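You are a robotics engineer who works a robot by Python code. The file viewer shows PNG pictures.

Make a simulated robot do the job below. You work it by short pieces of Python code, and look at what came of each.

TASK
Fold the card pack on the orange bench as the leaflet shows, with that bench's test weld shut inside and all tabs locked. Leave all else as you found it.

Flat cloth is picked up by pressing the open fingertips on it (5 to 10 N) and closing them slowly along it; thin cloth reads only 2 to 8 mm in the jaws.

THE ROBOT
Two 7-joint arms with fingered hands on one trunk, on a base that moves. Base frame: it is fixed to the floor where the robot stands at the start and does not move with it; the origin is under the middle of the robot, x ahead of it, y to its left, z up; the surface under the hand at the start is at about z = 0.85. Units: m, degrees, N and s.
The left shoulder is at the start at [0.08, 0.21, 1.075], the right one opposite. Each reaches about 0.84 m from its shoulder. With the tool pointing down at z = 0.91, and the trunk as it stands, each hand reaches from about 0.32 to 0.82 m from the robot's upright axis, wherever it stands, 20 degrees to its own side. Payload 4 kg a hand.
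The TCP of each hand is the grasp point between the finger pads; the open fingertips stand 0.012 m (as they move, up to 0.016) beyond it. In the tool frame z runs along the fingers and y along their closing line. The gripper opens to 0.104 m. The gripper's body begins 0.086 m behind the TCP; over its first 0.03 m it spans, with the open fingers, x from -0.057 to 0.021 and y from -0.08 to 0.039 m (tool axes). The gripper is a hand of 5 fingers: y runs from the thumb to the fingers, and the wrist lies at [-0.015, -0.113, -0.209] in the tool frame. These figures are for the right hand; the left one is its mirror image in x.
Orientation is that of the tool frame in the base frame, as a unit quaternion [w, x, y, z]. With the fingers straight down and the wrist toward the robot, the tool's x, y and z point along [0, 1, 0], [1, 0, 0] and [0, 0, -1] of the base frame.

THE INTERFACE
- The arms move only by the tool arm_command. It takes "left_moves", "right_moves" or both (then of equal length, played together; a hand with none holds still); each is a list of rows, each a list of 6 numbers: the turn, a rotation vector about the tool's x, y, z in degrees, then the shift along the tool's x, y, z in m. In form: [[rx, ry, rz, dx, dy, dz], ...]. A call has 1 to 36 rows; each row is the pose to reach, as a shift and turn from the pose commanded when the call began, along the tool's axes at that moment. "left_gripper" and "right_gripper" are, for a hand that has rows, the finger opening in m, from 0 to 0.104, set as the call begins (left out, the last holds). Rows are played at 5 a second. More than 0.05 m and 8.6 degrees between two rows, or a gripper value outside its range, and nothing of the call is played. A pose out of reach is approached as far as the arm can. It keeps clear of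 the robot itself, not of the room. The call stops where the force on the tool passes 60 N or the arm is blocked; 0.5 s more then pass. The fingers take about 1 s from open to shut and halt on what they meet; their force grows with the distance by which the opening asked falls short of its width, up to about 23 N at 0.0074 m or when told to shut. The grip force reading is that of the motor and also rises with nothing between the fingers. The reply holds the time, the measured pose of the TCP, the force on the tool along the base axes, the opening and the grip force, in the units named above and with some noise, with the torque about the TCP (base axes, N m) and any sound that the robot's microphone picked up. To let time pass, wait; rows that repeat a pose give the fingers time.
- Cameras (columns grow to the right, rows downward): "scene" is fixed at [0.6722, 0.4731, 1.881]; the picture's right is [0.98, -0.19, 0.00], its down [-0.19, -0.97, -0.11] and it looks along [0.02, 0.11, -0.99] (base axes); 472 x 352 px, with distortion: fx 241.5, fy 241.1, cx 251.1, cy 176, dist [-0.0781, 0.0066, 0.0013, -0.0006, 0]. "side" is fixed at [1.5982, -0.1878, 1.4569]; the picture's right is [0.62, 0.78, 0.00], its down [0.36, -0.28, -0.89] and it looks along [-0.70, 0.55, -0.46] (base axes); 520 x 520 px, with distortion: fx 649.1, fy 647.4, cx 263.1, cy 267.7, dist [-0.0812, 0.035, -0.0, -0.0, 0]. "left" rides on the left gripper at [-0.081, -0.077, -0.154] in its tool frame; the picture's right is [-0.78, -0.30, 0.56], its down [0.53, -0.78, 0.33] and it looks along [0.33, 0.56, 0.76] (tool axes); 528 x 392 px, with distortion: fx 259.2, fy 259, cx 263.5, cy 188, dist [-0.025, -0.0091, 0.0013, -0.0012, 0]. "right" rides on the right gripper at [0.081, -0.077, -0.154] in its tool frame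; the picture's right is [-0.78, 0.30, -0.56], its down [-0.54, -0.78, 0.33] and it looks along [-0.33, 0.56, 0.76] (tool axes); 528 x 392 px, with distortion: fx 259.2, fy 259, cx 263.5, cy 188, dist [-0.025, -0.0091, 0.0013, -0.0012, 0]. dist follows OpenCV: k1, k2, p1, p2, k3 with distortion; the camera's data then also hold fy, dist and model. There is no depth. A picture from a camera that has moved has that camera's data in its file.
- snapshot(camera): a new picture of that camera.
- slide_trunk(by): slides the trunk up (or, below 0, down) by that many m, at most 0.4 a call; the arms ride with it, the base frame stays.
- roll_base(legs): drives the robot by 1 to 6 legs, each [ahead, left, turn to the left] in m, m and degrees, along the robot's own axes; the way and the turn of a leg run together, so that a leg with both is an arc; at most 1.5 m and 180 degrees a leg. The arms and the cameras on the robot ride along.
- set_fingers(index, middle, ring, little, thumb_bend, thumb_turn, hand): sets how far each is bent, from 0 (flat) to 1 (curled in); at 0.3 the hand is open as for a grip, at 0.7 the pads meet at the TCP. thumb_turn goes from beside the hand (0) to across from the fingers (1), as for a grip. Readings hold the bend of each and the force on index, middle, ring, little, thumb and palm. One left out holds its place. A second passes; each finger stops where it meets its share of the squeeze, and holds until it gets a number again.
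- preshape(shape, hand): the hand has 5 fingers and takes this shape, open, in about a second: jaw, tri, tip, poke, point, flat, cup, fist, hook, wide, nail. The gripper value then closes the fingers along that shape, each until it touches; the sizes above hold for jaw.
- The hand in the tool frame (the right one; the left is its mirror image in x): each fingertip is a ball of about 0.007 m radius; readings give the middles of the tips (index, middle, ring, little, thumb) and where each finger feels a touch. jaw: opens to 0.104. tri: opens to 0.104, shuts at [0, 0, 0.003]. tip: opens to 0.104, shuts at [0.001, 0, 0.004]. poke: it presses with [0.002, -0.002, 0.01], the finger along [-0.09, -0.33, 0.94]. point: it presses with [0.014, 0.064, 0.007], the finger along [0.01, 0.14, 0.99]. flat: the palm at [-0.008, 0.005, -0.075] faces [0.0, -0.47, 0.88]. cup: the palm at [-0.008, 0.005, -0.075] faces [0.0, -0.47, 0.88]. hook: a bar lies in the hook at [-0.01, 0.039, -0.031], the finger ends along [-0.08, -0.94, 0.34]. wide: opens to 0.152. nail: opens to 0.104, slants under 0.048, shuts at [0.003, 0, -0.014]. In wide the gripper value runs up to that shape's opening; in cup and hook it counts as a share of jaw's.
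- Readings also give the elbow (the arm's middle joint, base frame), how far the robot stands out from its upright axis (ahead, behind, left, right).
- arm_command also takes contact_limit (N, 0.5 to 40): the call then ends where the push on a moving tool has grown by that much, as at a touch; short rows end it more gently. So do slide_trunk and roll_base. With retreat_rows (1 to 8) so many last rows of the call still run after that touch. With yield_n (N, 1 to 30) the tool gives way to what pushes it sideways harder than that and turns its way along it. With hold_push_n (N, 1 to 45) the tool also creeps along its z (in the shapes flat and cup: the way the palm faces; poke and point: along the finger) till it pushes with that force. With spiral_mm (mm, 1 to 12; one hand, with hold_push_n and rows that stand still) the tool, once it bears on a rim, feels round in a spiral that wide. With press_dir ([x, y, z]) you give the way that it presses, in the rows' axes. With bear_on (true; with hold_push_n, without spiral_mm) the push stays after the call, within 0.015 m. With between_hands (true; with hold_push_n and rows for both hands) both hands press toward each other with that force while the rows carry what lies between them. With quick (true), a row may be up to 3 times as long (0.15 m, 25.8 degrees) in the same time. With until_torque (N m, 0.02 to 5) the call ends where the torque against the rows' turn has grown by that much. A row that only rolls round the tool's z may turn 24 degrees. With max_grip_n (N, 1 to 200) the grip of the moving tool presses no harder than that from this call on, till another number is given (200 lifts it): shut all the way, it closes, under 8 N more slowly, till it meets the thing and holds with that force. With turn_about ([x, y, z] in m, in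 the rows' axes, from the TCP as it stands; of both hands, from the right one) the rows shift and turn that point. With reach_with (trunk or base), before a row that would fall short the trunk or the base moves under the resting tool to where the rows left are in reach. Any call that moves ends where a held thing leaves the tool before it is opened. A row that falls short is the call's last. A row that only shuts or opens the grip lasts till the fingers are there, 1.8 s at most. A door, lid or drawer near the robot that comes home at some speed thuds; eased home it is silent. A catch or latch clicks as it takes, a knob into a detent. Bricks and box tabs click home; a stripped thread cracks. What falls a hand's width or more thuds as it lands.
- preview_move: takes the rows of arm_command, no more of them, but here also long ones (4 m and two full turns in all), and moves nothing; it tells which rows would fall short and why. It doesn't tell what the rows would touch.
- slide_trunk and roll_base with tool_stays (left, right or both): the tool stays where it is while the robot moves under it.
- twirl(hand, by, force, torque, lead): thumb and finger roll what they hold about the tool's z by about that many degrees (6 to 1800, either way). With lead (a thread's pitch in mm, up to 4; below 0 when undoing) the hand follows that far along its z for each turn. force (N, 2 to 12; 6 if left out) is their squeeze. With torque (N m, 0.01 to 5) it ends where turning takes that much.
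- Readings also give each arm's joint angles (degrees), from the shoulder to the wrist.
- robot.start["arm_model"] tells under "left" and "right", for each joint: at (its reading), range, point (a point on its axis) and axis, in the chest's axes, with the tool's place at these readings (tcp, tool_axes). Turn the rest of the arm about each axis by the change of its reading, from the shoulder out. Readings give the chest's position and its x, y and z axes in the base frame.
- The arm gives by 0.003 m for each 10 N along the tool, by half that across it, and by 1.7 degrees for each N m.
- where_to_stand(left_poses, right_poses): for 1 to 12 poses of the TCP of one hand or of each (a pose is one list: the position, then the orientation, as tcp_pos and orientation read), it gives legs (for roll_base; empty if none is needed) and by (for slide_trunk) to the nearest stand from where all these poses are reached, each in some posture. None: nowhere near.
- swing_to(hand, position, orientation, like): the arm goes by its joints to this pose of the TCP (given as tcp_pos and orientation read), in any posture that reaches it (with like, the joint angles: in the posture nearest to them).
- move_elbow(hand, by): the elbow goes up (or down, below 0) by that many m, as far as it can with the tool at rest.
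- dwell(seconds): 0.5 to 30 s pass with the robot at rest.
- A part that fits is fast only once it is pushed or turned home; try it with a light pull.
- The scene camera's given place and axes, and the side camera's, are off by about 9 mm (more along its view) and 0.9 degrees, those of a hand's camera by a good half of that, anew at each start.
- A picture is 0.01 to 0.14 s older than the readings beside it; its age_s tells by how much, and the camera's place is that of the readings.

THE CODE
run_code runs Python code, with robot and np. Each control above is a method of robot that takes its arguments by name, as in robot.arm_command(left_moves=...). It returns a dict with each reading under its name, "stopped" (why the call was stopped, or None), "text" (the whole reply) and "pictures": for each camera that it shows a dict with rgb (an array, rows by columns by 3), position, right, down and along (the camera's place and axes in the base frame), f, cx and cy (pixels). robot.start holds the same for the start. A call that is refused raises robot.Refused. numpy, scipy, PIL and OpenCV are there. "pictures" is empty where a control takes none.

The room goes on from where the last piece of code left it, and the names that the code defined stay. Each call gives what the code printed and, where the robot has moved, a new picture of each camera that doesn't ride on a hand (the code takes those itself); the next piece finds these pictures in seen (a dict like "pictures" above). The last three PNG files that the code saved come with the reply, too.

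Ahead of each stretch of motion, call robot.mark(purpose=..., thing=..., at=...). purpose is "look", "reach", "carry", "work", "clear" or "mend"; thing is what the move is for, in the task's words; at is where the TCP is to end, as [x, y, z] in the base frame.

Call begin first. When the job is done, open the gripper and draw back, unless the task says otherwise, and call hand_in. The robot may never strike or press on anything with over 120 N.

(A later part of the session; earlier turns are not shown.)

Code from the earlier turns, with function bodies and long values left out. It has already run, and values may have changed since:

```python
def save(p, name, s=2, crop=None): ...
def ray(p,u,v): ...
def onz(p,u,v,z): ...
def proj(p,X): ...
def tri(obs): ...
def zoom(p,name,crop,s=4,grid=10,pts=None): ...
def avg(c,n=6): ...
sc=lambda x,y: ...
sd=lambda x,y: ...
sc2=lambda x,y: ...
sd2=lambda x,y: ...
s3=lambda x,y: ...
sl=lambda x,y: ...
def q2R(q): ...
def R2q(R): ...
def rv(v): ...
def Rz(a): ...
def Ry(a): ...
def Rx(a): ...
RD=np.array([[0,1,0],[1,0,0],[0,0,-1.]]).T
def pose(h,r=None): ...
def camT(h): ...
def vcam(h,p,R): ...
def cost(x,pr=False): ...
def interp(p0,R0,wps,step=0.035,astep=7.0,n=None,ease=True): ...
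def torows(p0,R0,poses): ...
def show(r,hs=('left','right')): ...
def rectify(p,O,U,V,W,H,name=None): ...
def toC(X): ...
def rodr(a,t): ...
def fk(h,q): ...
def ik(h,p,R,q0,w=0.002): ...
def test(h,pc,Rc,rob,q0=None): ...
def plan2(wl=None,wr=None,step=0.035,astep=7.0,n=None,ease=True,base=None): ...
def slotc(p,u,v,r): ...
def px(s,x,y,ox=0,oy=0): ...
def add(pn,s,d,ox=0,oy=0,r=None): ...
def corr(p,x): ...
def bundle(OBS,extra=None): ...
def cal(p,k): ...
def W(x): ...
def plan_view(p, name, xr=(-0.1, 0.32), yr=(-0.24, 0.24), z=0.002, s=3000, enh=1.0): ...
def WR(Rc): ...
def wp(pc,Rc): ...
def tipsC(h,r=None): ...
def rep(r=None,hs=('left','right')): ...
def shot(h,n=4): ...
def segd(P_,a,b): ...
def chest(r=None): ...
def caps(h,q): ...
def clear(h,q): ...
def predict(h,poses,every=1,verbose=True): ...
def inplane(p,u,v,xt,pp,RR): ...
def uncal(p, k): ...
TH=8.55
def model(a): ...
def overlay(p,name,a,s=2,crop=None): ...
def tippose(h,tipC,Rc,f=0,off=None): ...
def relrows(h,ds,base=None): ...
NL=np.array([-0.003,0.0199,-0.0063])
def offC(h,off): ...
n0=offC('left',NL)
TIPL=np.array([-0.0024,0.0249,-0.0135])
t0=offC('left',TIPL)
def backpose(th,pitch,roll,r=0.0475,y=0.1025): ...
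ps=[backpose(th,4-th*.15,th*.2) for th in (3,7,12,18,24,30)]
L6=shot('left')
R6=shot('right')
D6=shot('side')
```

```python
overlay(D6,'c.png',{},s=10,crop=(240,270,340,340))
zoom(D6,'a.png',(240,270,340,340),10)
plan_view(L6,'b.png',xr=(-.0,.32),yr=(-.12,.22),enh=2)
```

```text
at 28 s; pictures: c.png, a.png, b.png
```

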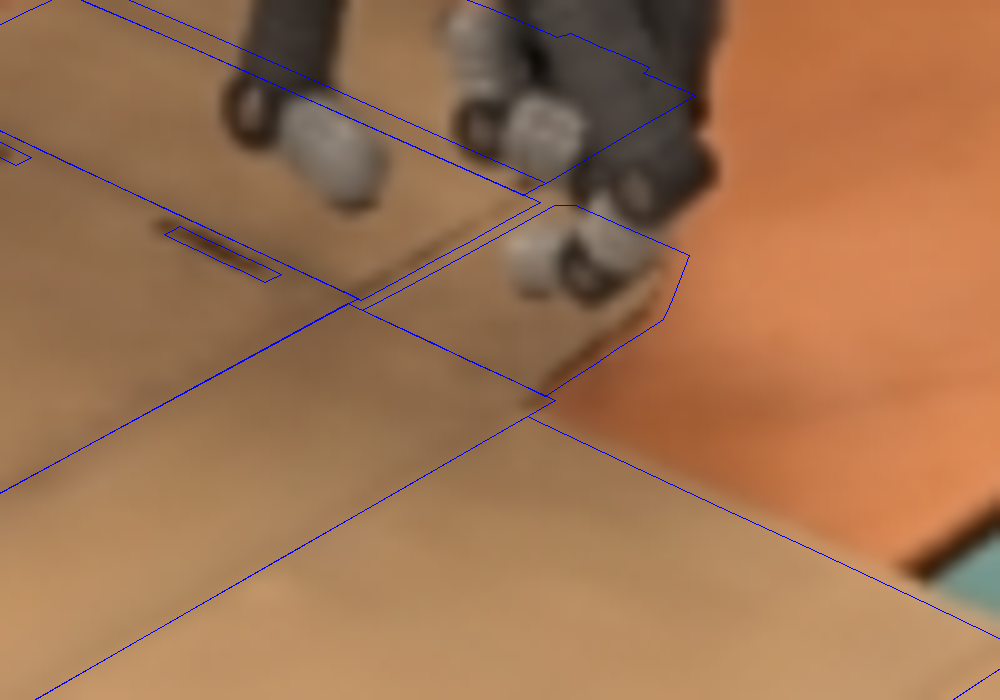

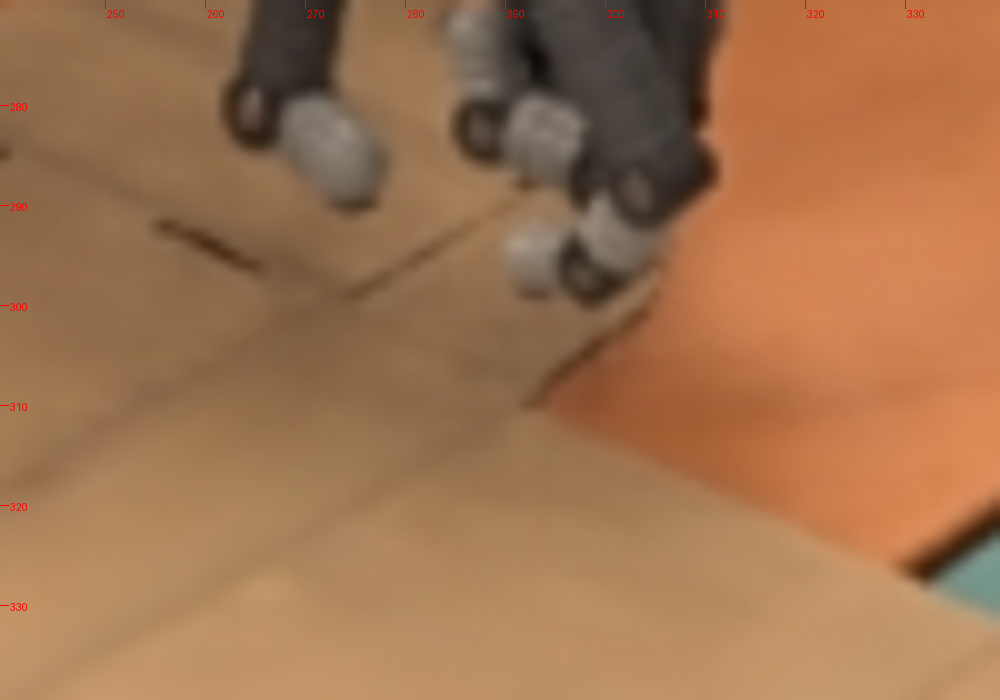

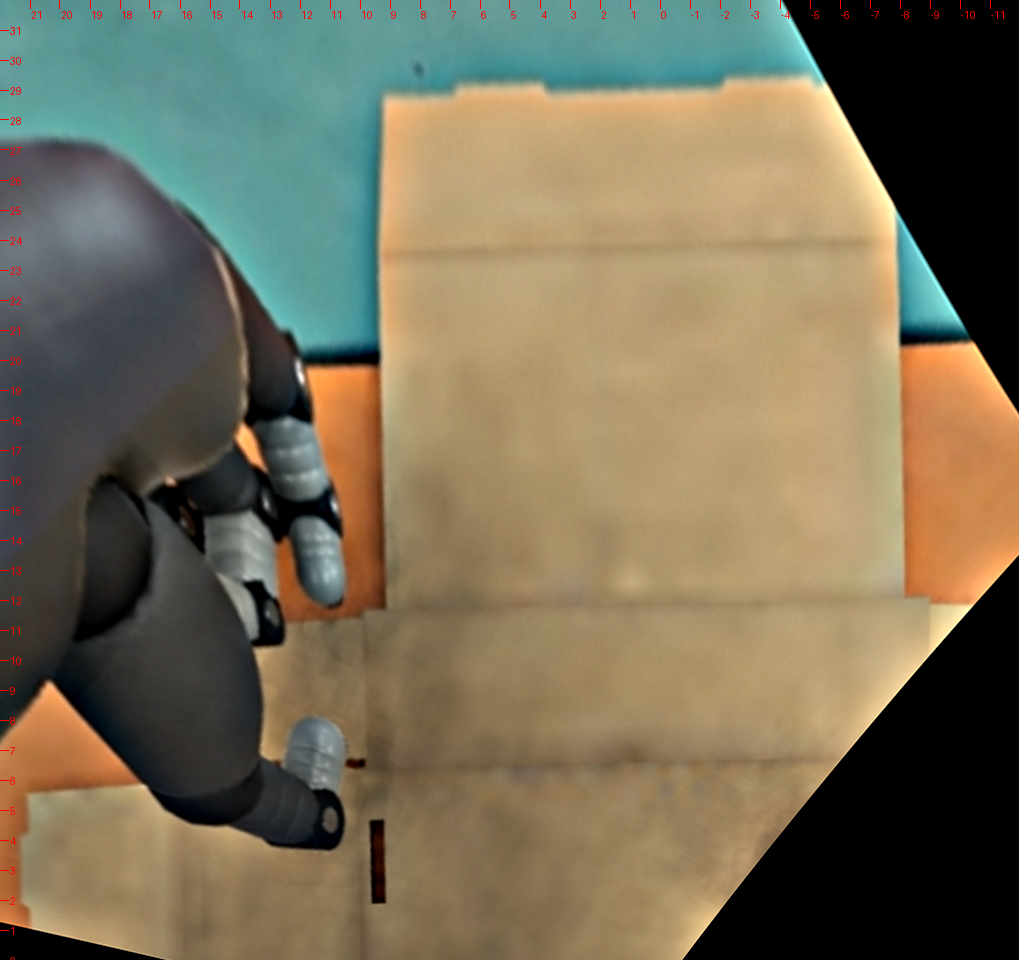

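```python
C0=W([-0.0005,0.0015,0]);TH+=1.3
robot.mark(purpose='mend',thing='back wall: set the nail again, hold firmer',at=W([0.10,0.097,-0.005]).tolist())
last=robot.arm_command(right_moves=[[0]*6]*4,hold_push_n=20,bear_on=True);rep(hs=['right'])
Rn=Rz(20)@Ry(4)@RD
w=[tippose('left',[0.127,0.104,0.024],Rz(12)@Ry(3)@RD,off=TIPL),tippose('left',[0.128,0.105,0.011],Rn,off=TIPL)]
predict('left',interp(*pose('left'),w),every=5)
last=robot.arm_command(**plan2(w,step=.012,astep=6))
last=robot.arm_command(left_moves=[[0]*6]*4,hold_push_n=3,bear_on=True);rep(hs=['left'])
L6=shot('left');overlay(L6,'a.png',{},s=5,crop=(180,100,400,300))
R6=shot('right');overlay(R6,'b.png',{},s=3,crop=(0,0,400,330))
```

```text
t 29.3 stopped None
right tcpC [-0.0161 -0.0421  0.0143] rot [ 0.4 -0.6  0.1] F [-0.6 -1.5 19.9] w 0.0462 ff [6.8, 2.3, 0.0, 0.0, 10.8, 0.1] bend [0.54, 0.52, 0.51, 0.51, 0.5, 1.0]
   tipsC [[0.0124, -0.0375, 0.0107], [0.0143, -0.0532, 0.0107], [0.0166, -0.0686, 0.0145], [0.0186, -0.0845, 0.0267], [-0.0475, -0.0424, 0.0118]] elC [-0.3  -0.29  0.13] q [-11.6, 40.2, -42.4, 75.1, -2.7, -81.5, 51.6]
   touch [[0.0085, 0.0284, 0.0112], [-0.0097, 0.0283, 0.0121], None, None, [0.0031, -0.0332, 0.0124]]
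4 [ 0.103  0.098 -0.001] err 0.000 0.0 [ 25.  55. -61.  60.  22. -70.  49.] [(np.float64(0.044), 'fore', 'stand'), (np.float64(0.05), 'elbow', 'stand')]
t 32.0 stopped None
left tcpC [ 0.1034  0.0991 -0.0054] rot [-0.7  4.2 20.1] F [-0.  -0.1  0.5] w 0.0347 ff [0.8, 0.1, 0.0, 0.1, 0.1, 0.0] bend [0.69, 0.93, 0.95, 0.96, 0.48, 1.0]
   tipsC [[0.1278, 0.1059, 0.0075], [0.0999, 0.1066, 0.0414], [0.093, 0.1216, 0.0498], [0.0875, 0.1328, 0.0576], [0.0815, 0.0888, 0.0111]] elC [-0.25  0.22  0.18] q [24.2, 54.3, -60.0, 59.7, 20.7, -70.5, 48.8]
   touch [[-0.0051, 0.0197, -0.0067], None, None, None, None]
at 32 s; pictures: scene, side, a.png, b.png
```

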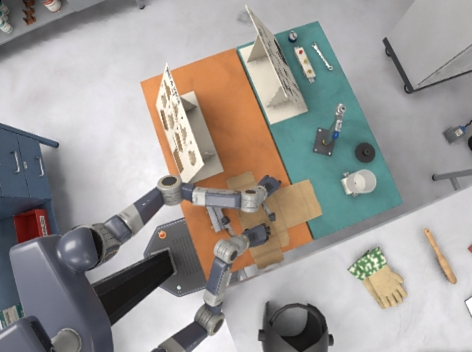

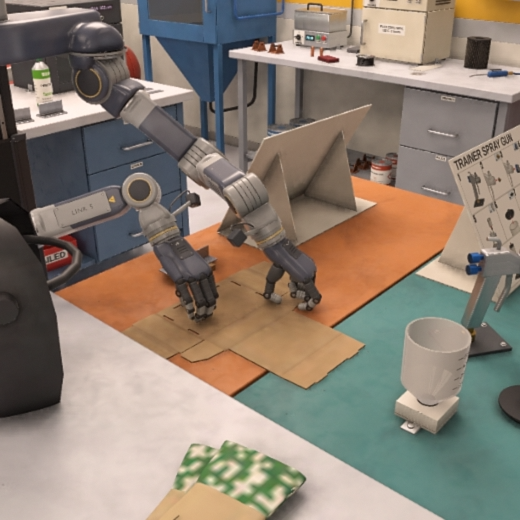

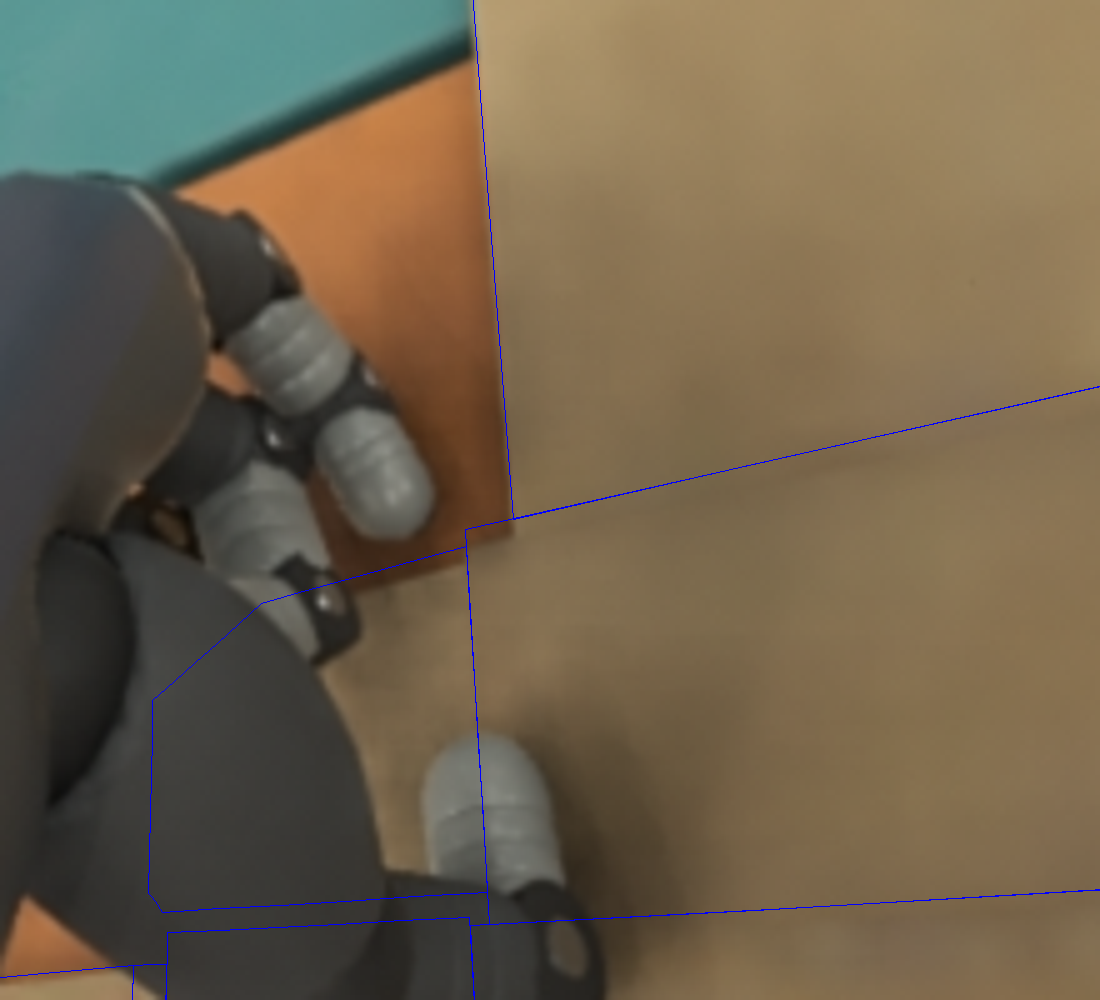

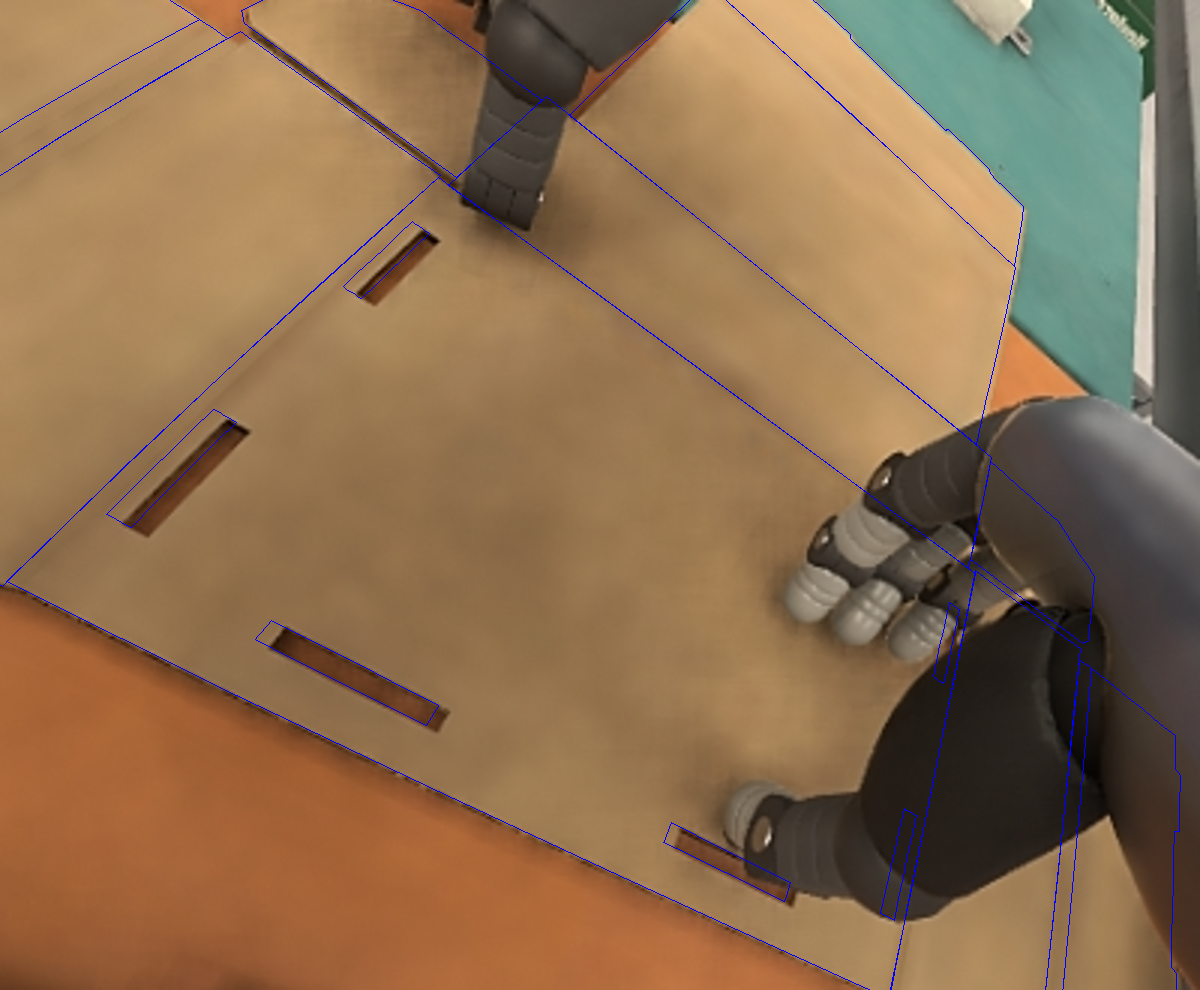

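```python
robot.mark(purpose='work',thing='back wall: nail under its edge',at=W([0.094,0.097,-0.005]).tolist())
last=robot.arm_command(left_moves=relrows('left',[[-.01*s,-.002*s,0] for s in (0,.2,.4,.6,.8,1,1)]),hold_push_n=3,bear_on=True);rep(hs=['left'])
L6=shot('left');overlay(L6,'a.png',{},s=5,crop=(180,100,400,300))
R6=shot('right');overlay(R6,'b.png',{},s=3,crop=(0,0,400,330))
```

```text
t 33.8 stopped None
left tcpC [ 0.0951  0.0952 -0.0058] rot [-0.7  3.9 20.1] F [4.1 0.3 4.1] w 0.0362 ff [6.6, 0.0, 0.0, 0.1, 0.0, 0.1] bend [0.65, 0.93, 0.95, 0.96, 0.48, 1.0]
   tipsC [[0.1211, 0.104, 0.0057], [0.0913, 0.1027, 0.041], [0.0843, 0.1177, 0.0494], [0.0787, 0.1289, 0.0571], [0.073, 0.0849, 0.0106]] elC [-0.26  0.22  0.17] q [25.4, 52.8, -60.5, 62.9, 19.5, -71.6, 49.5]
   touch [[-0.0021, 0.0221, -0.0058], None, None, None, None]
at 34 s; pictures: scene, side, a.png, b.png
```

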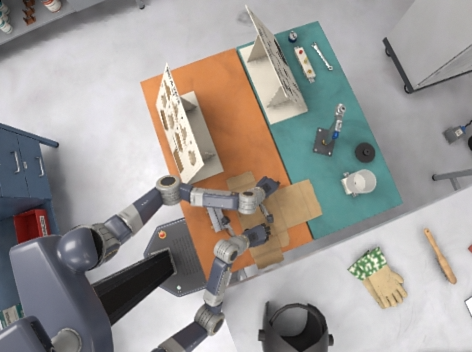

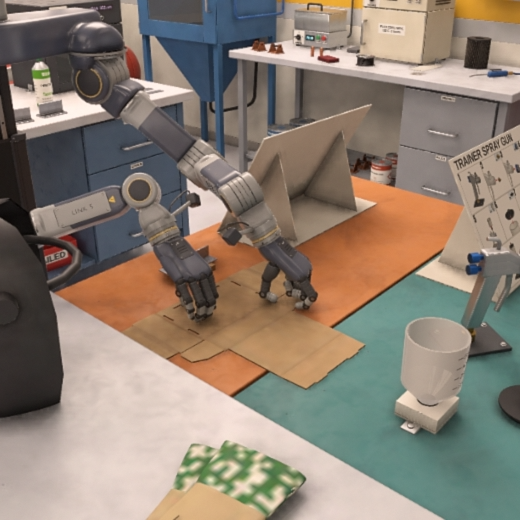

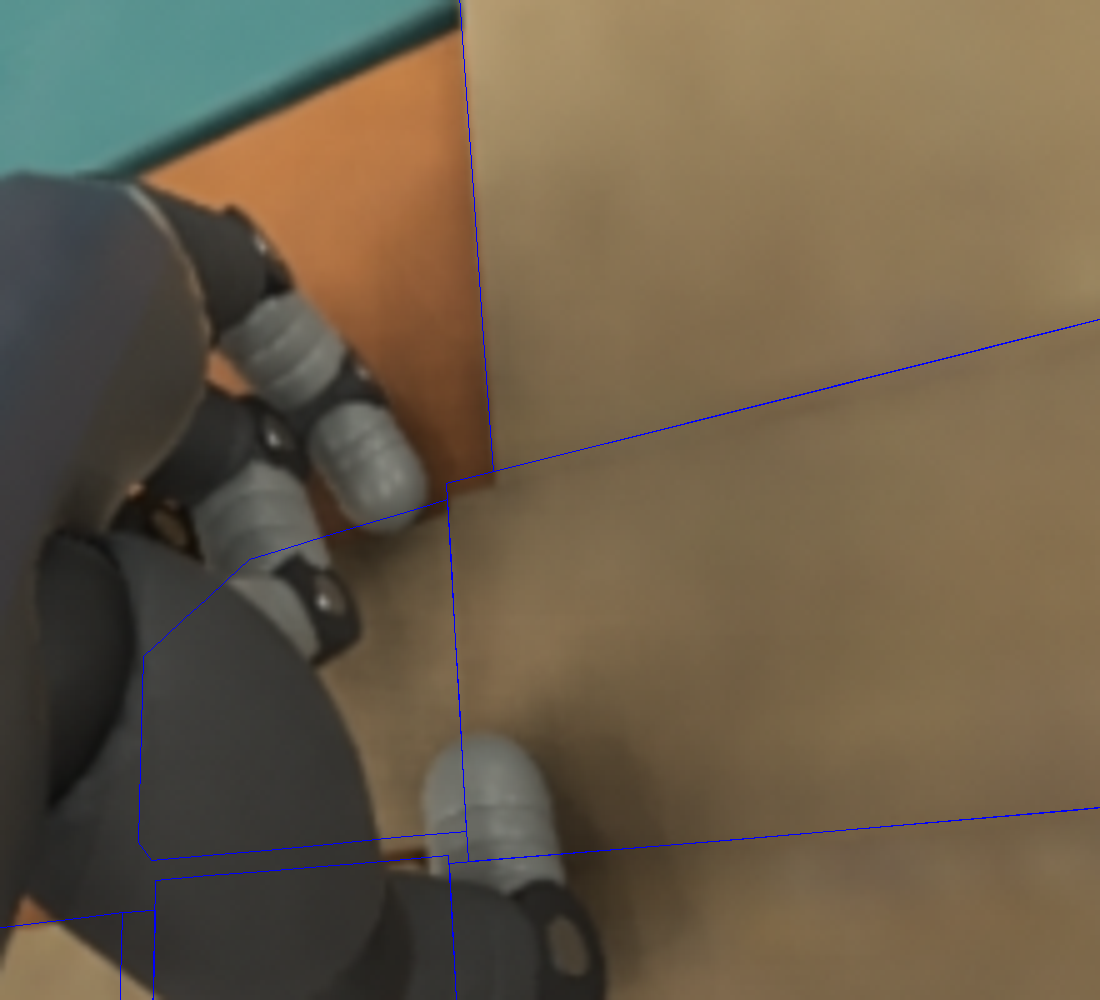

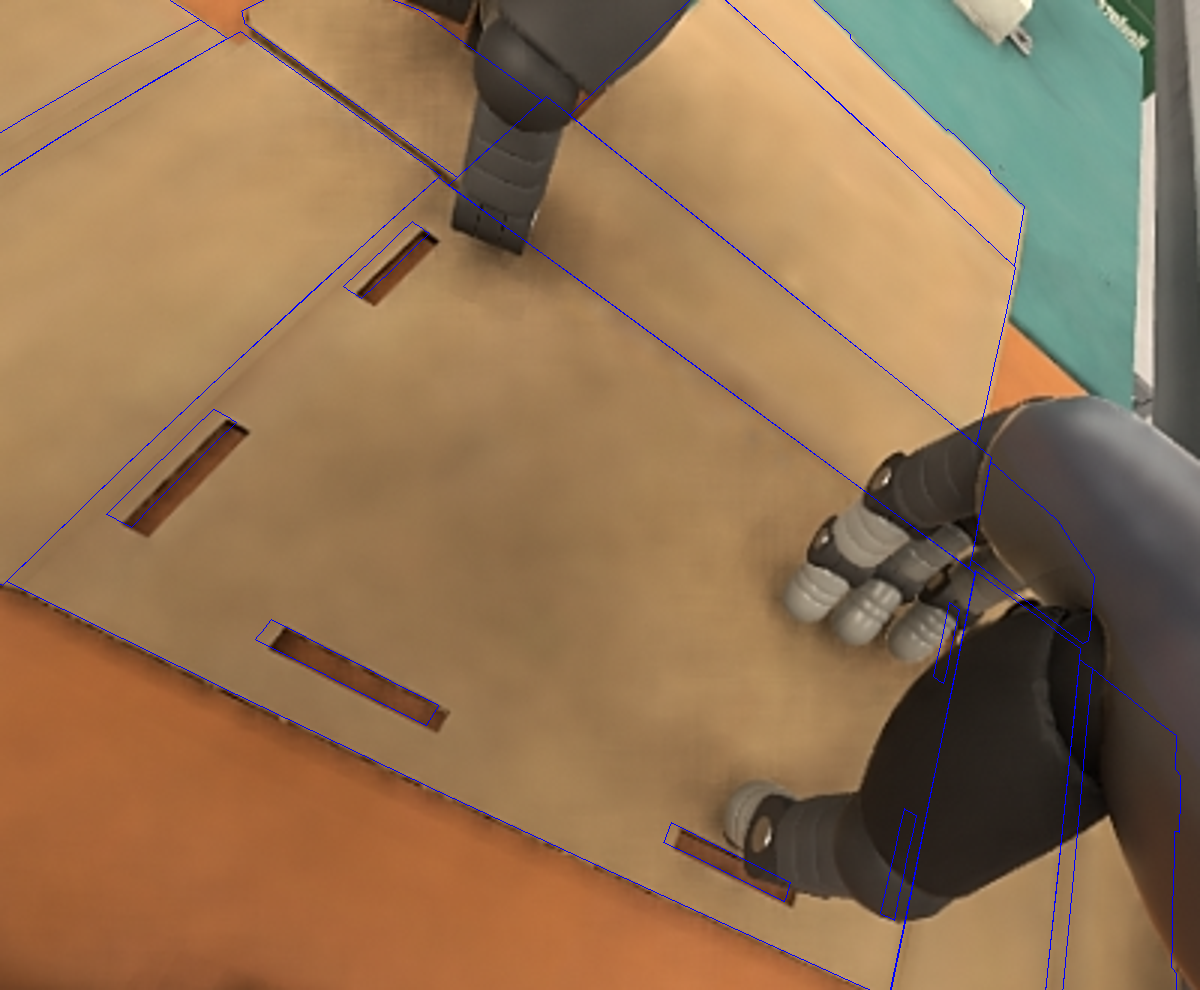

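```python
last=robot.arm_command(left_moves=relrows('left',[[-.0025*s,0,0] for s in (.5,1,1)]),hold_push_n=3,bear_on=True);rep(hs=['left'])
L6=shot('left');zoom(L6,'a.png',(225,160,305,230),12)
R6=shot('right');overlay(R6,'b.png',{},s=3,crop=(0,0,400,330))
D6=shot('side');zoom(D6,'c.png',(260,270,340,340),10)
```

```text
t 34.9 stopped None
left tcpC [ 0.0937  0.0974 -0.0046] rot [-0.7  4.1 20.1] F [5.7 1.1 0.8] w 0.0361 ff [7.7, 0.0, 0.0, 0.0, 0.1, 0.0] bend [0.66, 0.93, 0.95, 0.96, 0.48, 1.0]
   tipsC [[0.1198, 0.1061, 0.0069], [0.0901, 0.1048, 0.0422], [0.0831, 0.1199, 0.0506], [0.0775, 0.131, 0.0583], [0.0717, 0.0871, 0.0119]] elC [-0.27  0.22  0.18] q [25.9, 52.6, -60.5, 63.5, 19.4, -72.0, 49.4]
   touch [[0.0008, 0.0223, -0.0067], None, None, None, None]
at 35 s; pictures: scene, side, a.png, b.png, c.png
```

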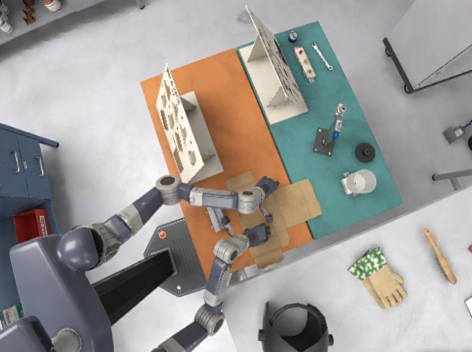

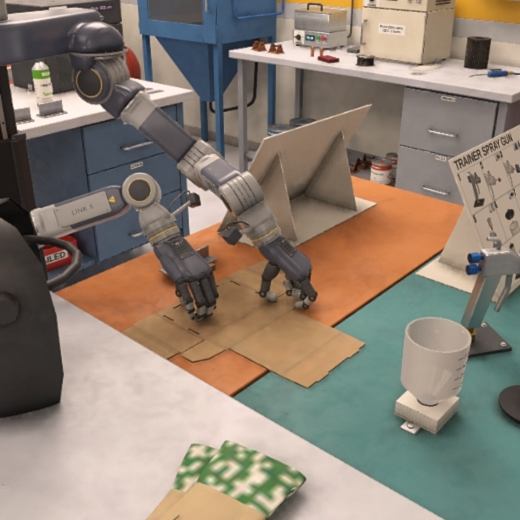

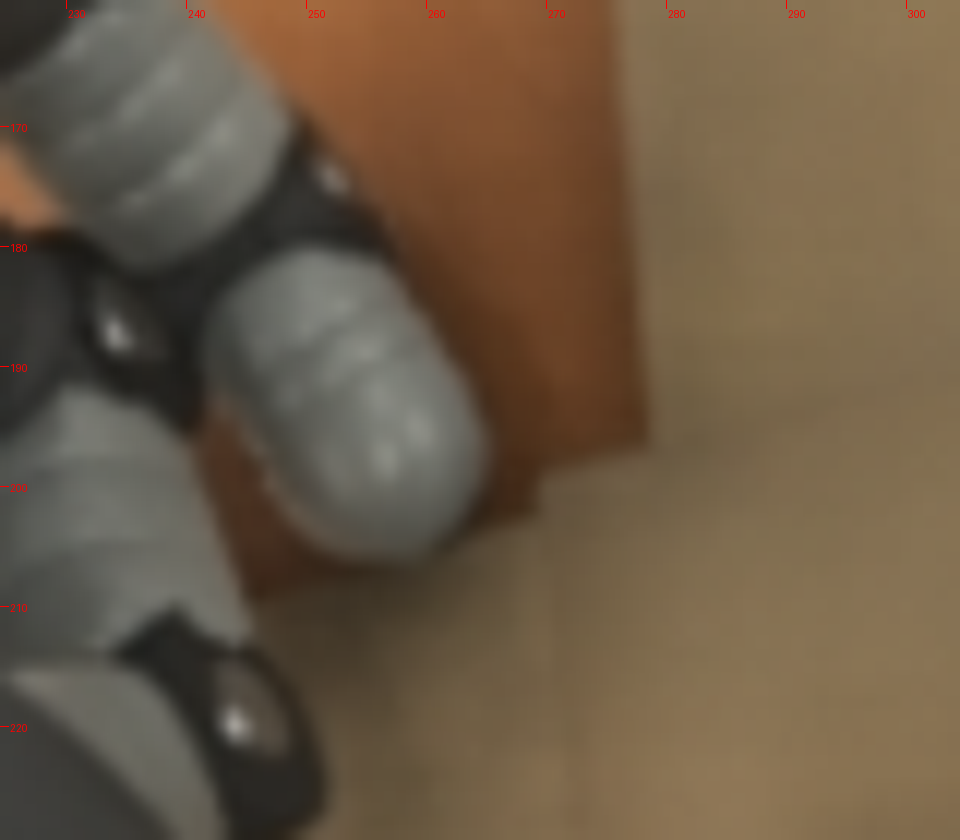

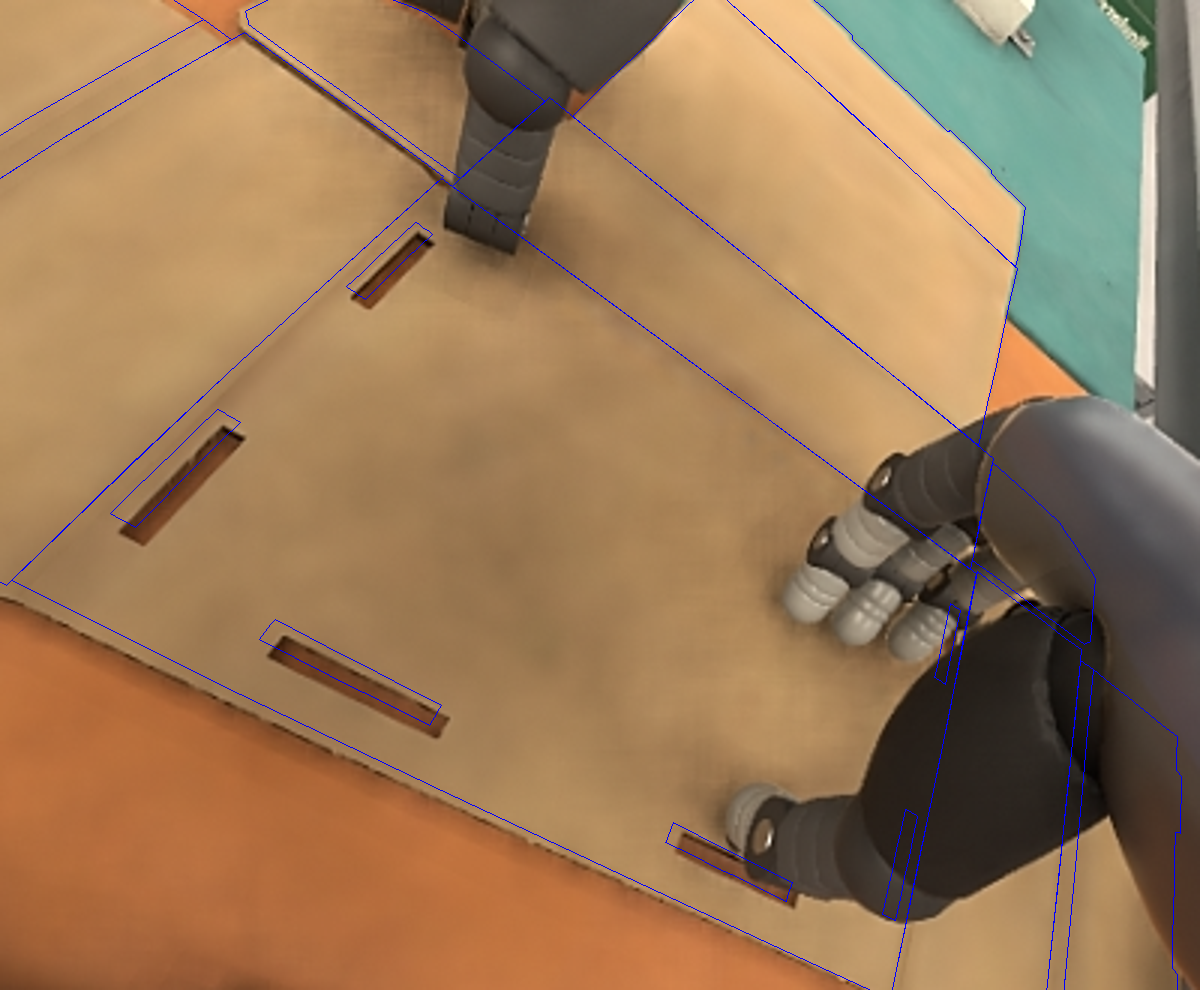

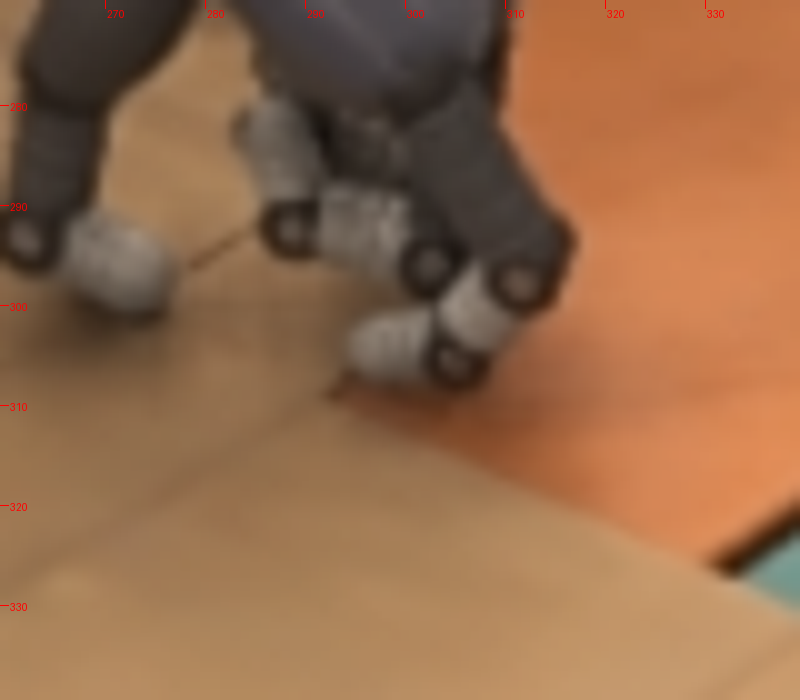

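```python
robot.mark(purpose='work',thing='fold the back wall up',at=W([0.093,0.097,0.005]).tolist())
last=robot.arm_command(left_moves=relrows('left',[[0,0,.002],[-.0002,0,.004],[-.0004,0,.0065],[-.0008,0,.009],[-.0008,0,.009]]));rep(hs=['left'])
L6=shot('left');zoom(L6,'a.png',(180,100,400,300),5)
R6=shot('right');overlay(R6,'b.png',{},s=3,crop=(0,0,400,330))
D6=shot('side');overlay(D6,'c.png',{},s=4,crop=(100,200,400,420))
```

```text
t 36.3 stopped None
left tcpC [0.0902 0.0987 0.002 ] rot [-0.9  4.2 20.2] F [ 5.5  2.3 -1.9] w 0.0346 ff [5.7, 0.1, 0.1, 0.1, 0.0, 0.0] bend [0.68, 0.93, 0.95, 0.96, 0.48, 1.0]
   tipsC [[0.1146, 0.1054, 0.0144], [0.0866, 0.1063, 0.0488], [0.0796, 0.1213, 0.0572], [0.0741, 0.1325, 0.0649], [0.0683, 0.0884, 0.0186]] elC [-0.26  0.22  0.18] q [26.1, 52.9, -60.1, 64.4, 19.8, -73.3, 49.1]
   touch [[0.0029, 0.0198, -0.0073], None, None, None, None]
at 36 s; pictures: scene, side, a.png, b.png, c.png
```

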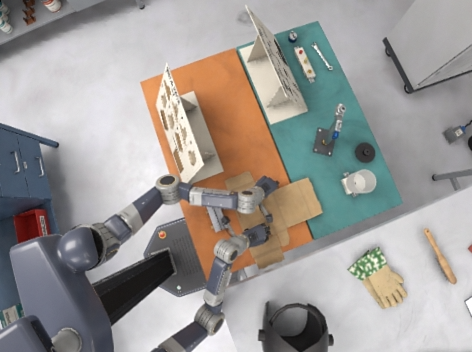

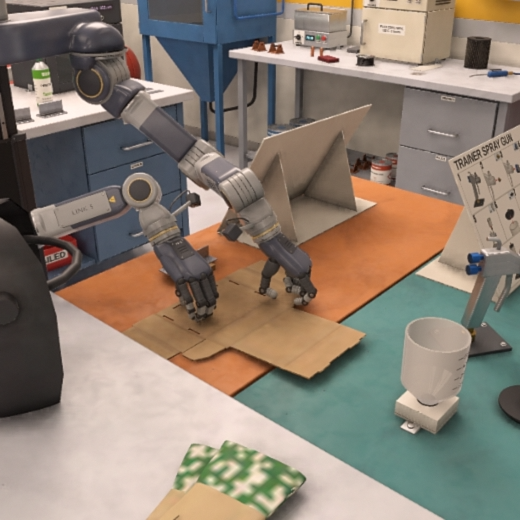

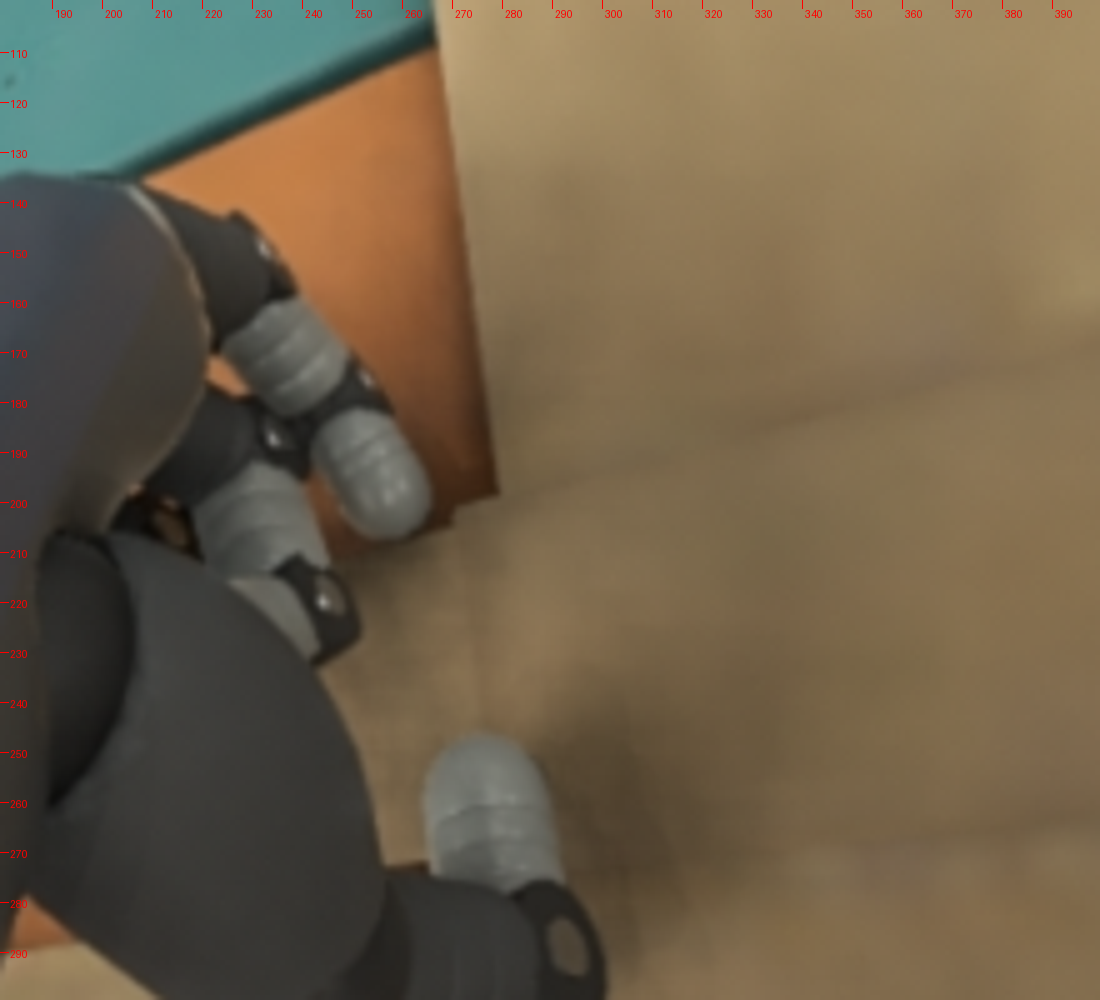

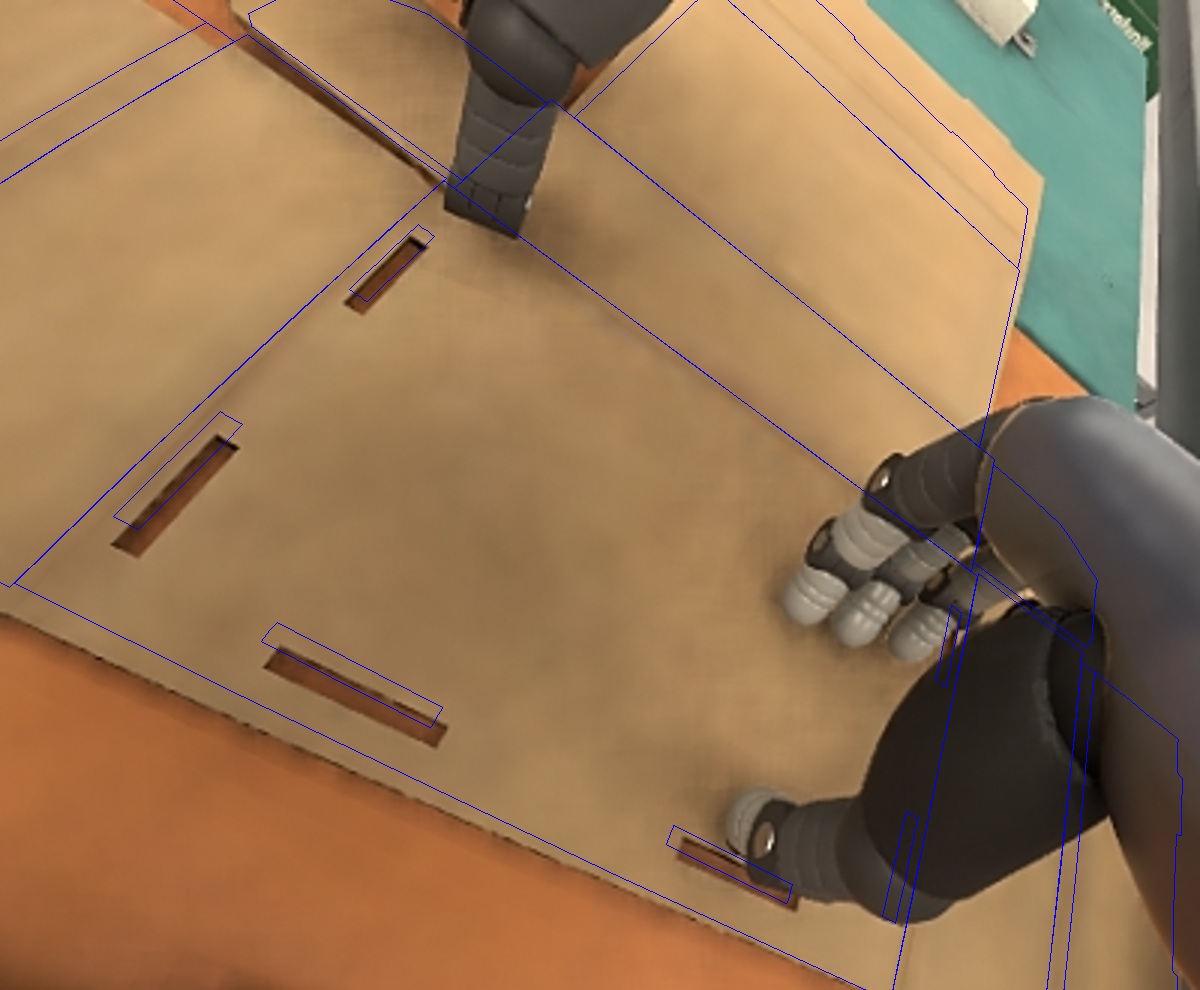

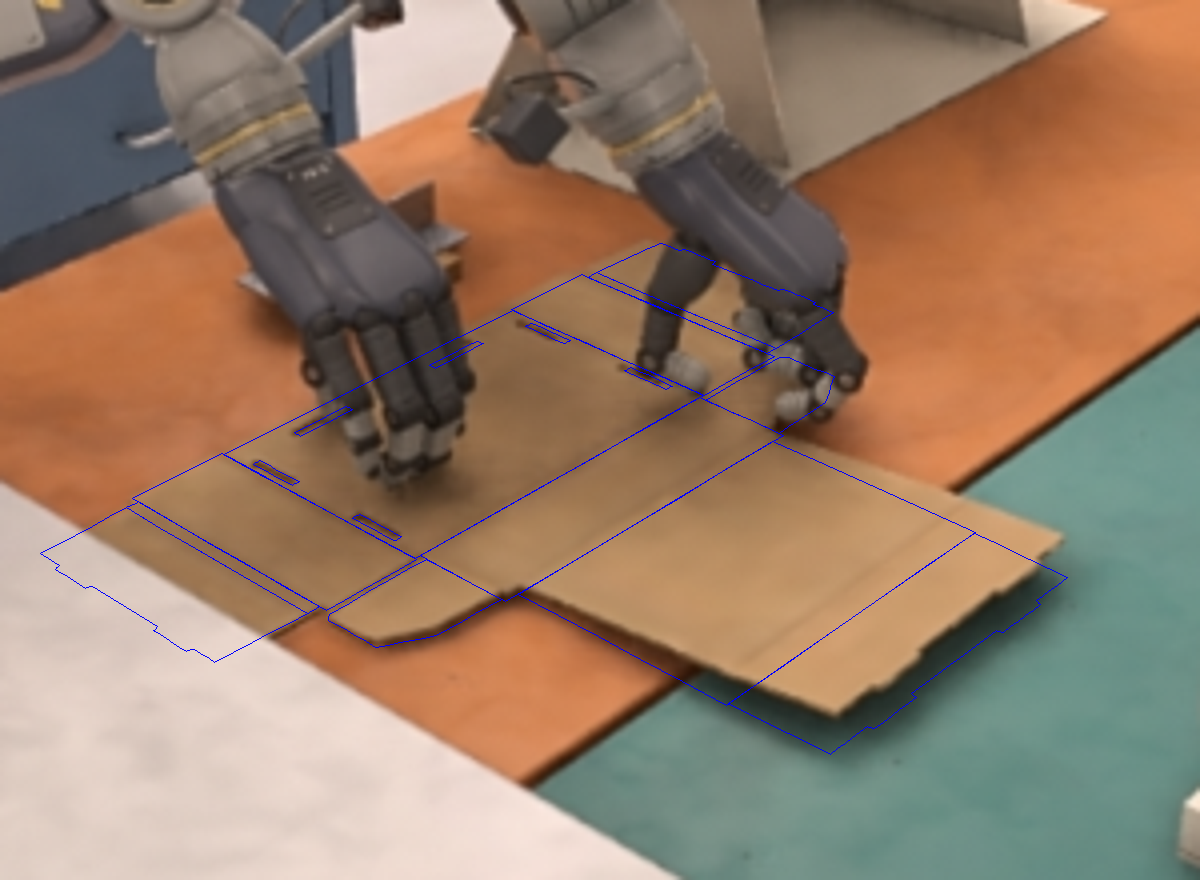

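```python
C0=W([-0.002,0.0,0]);TH+=1.2
last=robot.arm_command(right_moves=[[0]*6]*4,hold_push_n=32,bear_on=True);rep()
NC=np.array([0.0029,0.0198,-0.0073])
def arcseg(h,off,th0,th1,r,dR,n,push):
    p,R=pose(h); c=offC(h,off); Rc=Rz(-TH)@R
    u=lambda t:np.array([np.cos(np.radians(t)),0,np.sin(np.radians(t))])
    ps=[tippose(h,c+r*(u(th0+(th1-th0)*s)-u(th0)),rv(np.array(dR)*s)@Rc,off=off) for s in np.arange(1,n+1)/n]
    pd=R.T@Rz(TH)@(-u((th0+th1)/2))
    return dict(**{h+'_moves':torows(p,R,ps)},hold_push_n=push,press_dir=[float(v) for v in pd],bear_on=True)
print(offC('left',NC))
last=robot.arm_command(**arcseg('left',NC,7,30,0.0505,[-4,-8,0],8,7));rep(hs=['left']);print(offC('left',NC))
L6=shot('left');zoom(L6,'a.png',(180,100,400,300),5)
R6=shot('right');overlay(R6,'b.png',{'back':28},s=3,crop=(0,0,400,330))
D6=shot('side');overlay(D6,'c.png',{'back':28},s=4,crop=(100,200,400,420))
```

```text
t 37.5 stopped None
left tcpC [0.0929 0.0959 0.0026] rot [-0.7  4.3 19. ] F [ 0.3 -0.2 -0.9] w 0.0345 ff [0.1, 0.0, 0.0, 0.1, 0.0, 0.0] bend [0.68, 0.93, 0.95, 0.96, 0.48, 1.0]
   tipsC [[0.1175, 0.102, 0.015], [0.0896, 0.1035, 0.0494], [0.0829, 0.1186, 0.0578], [0.0777, 0.1299, 0.0655], [0.0708, 0.086, 0.0192]] elC [-0.26  0.23  0.17] q [26.0, 52.9, -60.2, 64.4, 19.8, -73.3, 49.2]
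right tcpC [-0.013  -0.0401  0.0137] rot [ 0.7 -0.5 -1.1] F [-3.4 -1.4 31.9] w 0.0461 ff [9.5, 3.1, 0.1, 0.0, 19.5, 0.1] bend [0.55, 0.53, 0.51, 0.51, 0.5, 1.0]
   tipsC [[0.0136, -0.0349, 0.0099], [0.0157, -0.0515, 0.0109], [0.0192, -0.0672, 0.0136], [0.0209, -0.0832, 0.0258], [-0.0451, -0.0415, 0.0111]] elC [-0.3  -0.28  0.13] q [-11.6, 40.3, -42.1, 74.6, -2.3, -80.9, 51.4]
   touch [[0.009, 0.0268, 0.0123], [-0.012, 0.0276, 0.0116], None, None, [0.0024, -0.0358, 0.0109]]
[0.1112 0.1052 0.0084]
t 39.5 stopped None
left tcpC [0.0669 0.0943 0.0121] rot [-6.  -3.3 18.7] F [-0.2  0.2  0.1] w 0.0353 ff [0.1, 0.0, 0.1, 0.1, 0.1, 0.0] bend [0.68, 0.93, 0.95, 0.96, 0.48, 1.0]
   tipsC [[0.0894, 0.1014, 0.0275], [0.0569, 0.1051, 0.0573], [0.0492, 0.1208, 0.0636], [0.0429, 0.1326, 0.0697], [0.0425, 0.0856, 0.0259]] elC [-0.31  0.24  0.14] q [35.5, 43.7, -62.2, 79.8, 12.9, -70.4, 51.8]
[0.0841 0.1041 0.0198]
at 40 s; pictures: scene, side, a.png, b.png, c.png
```

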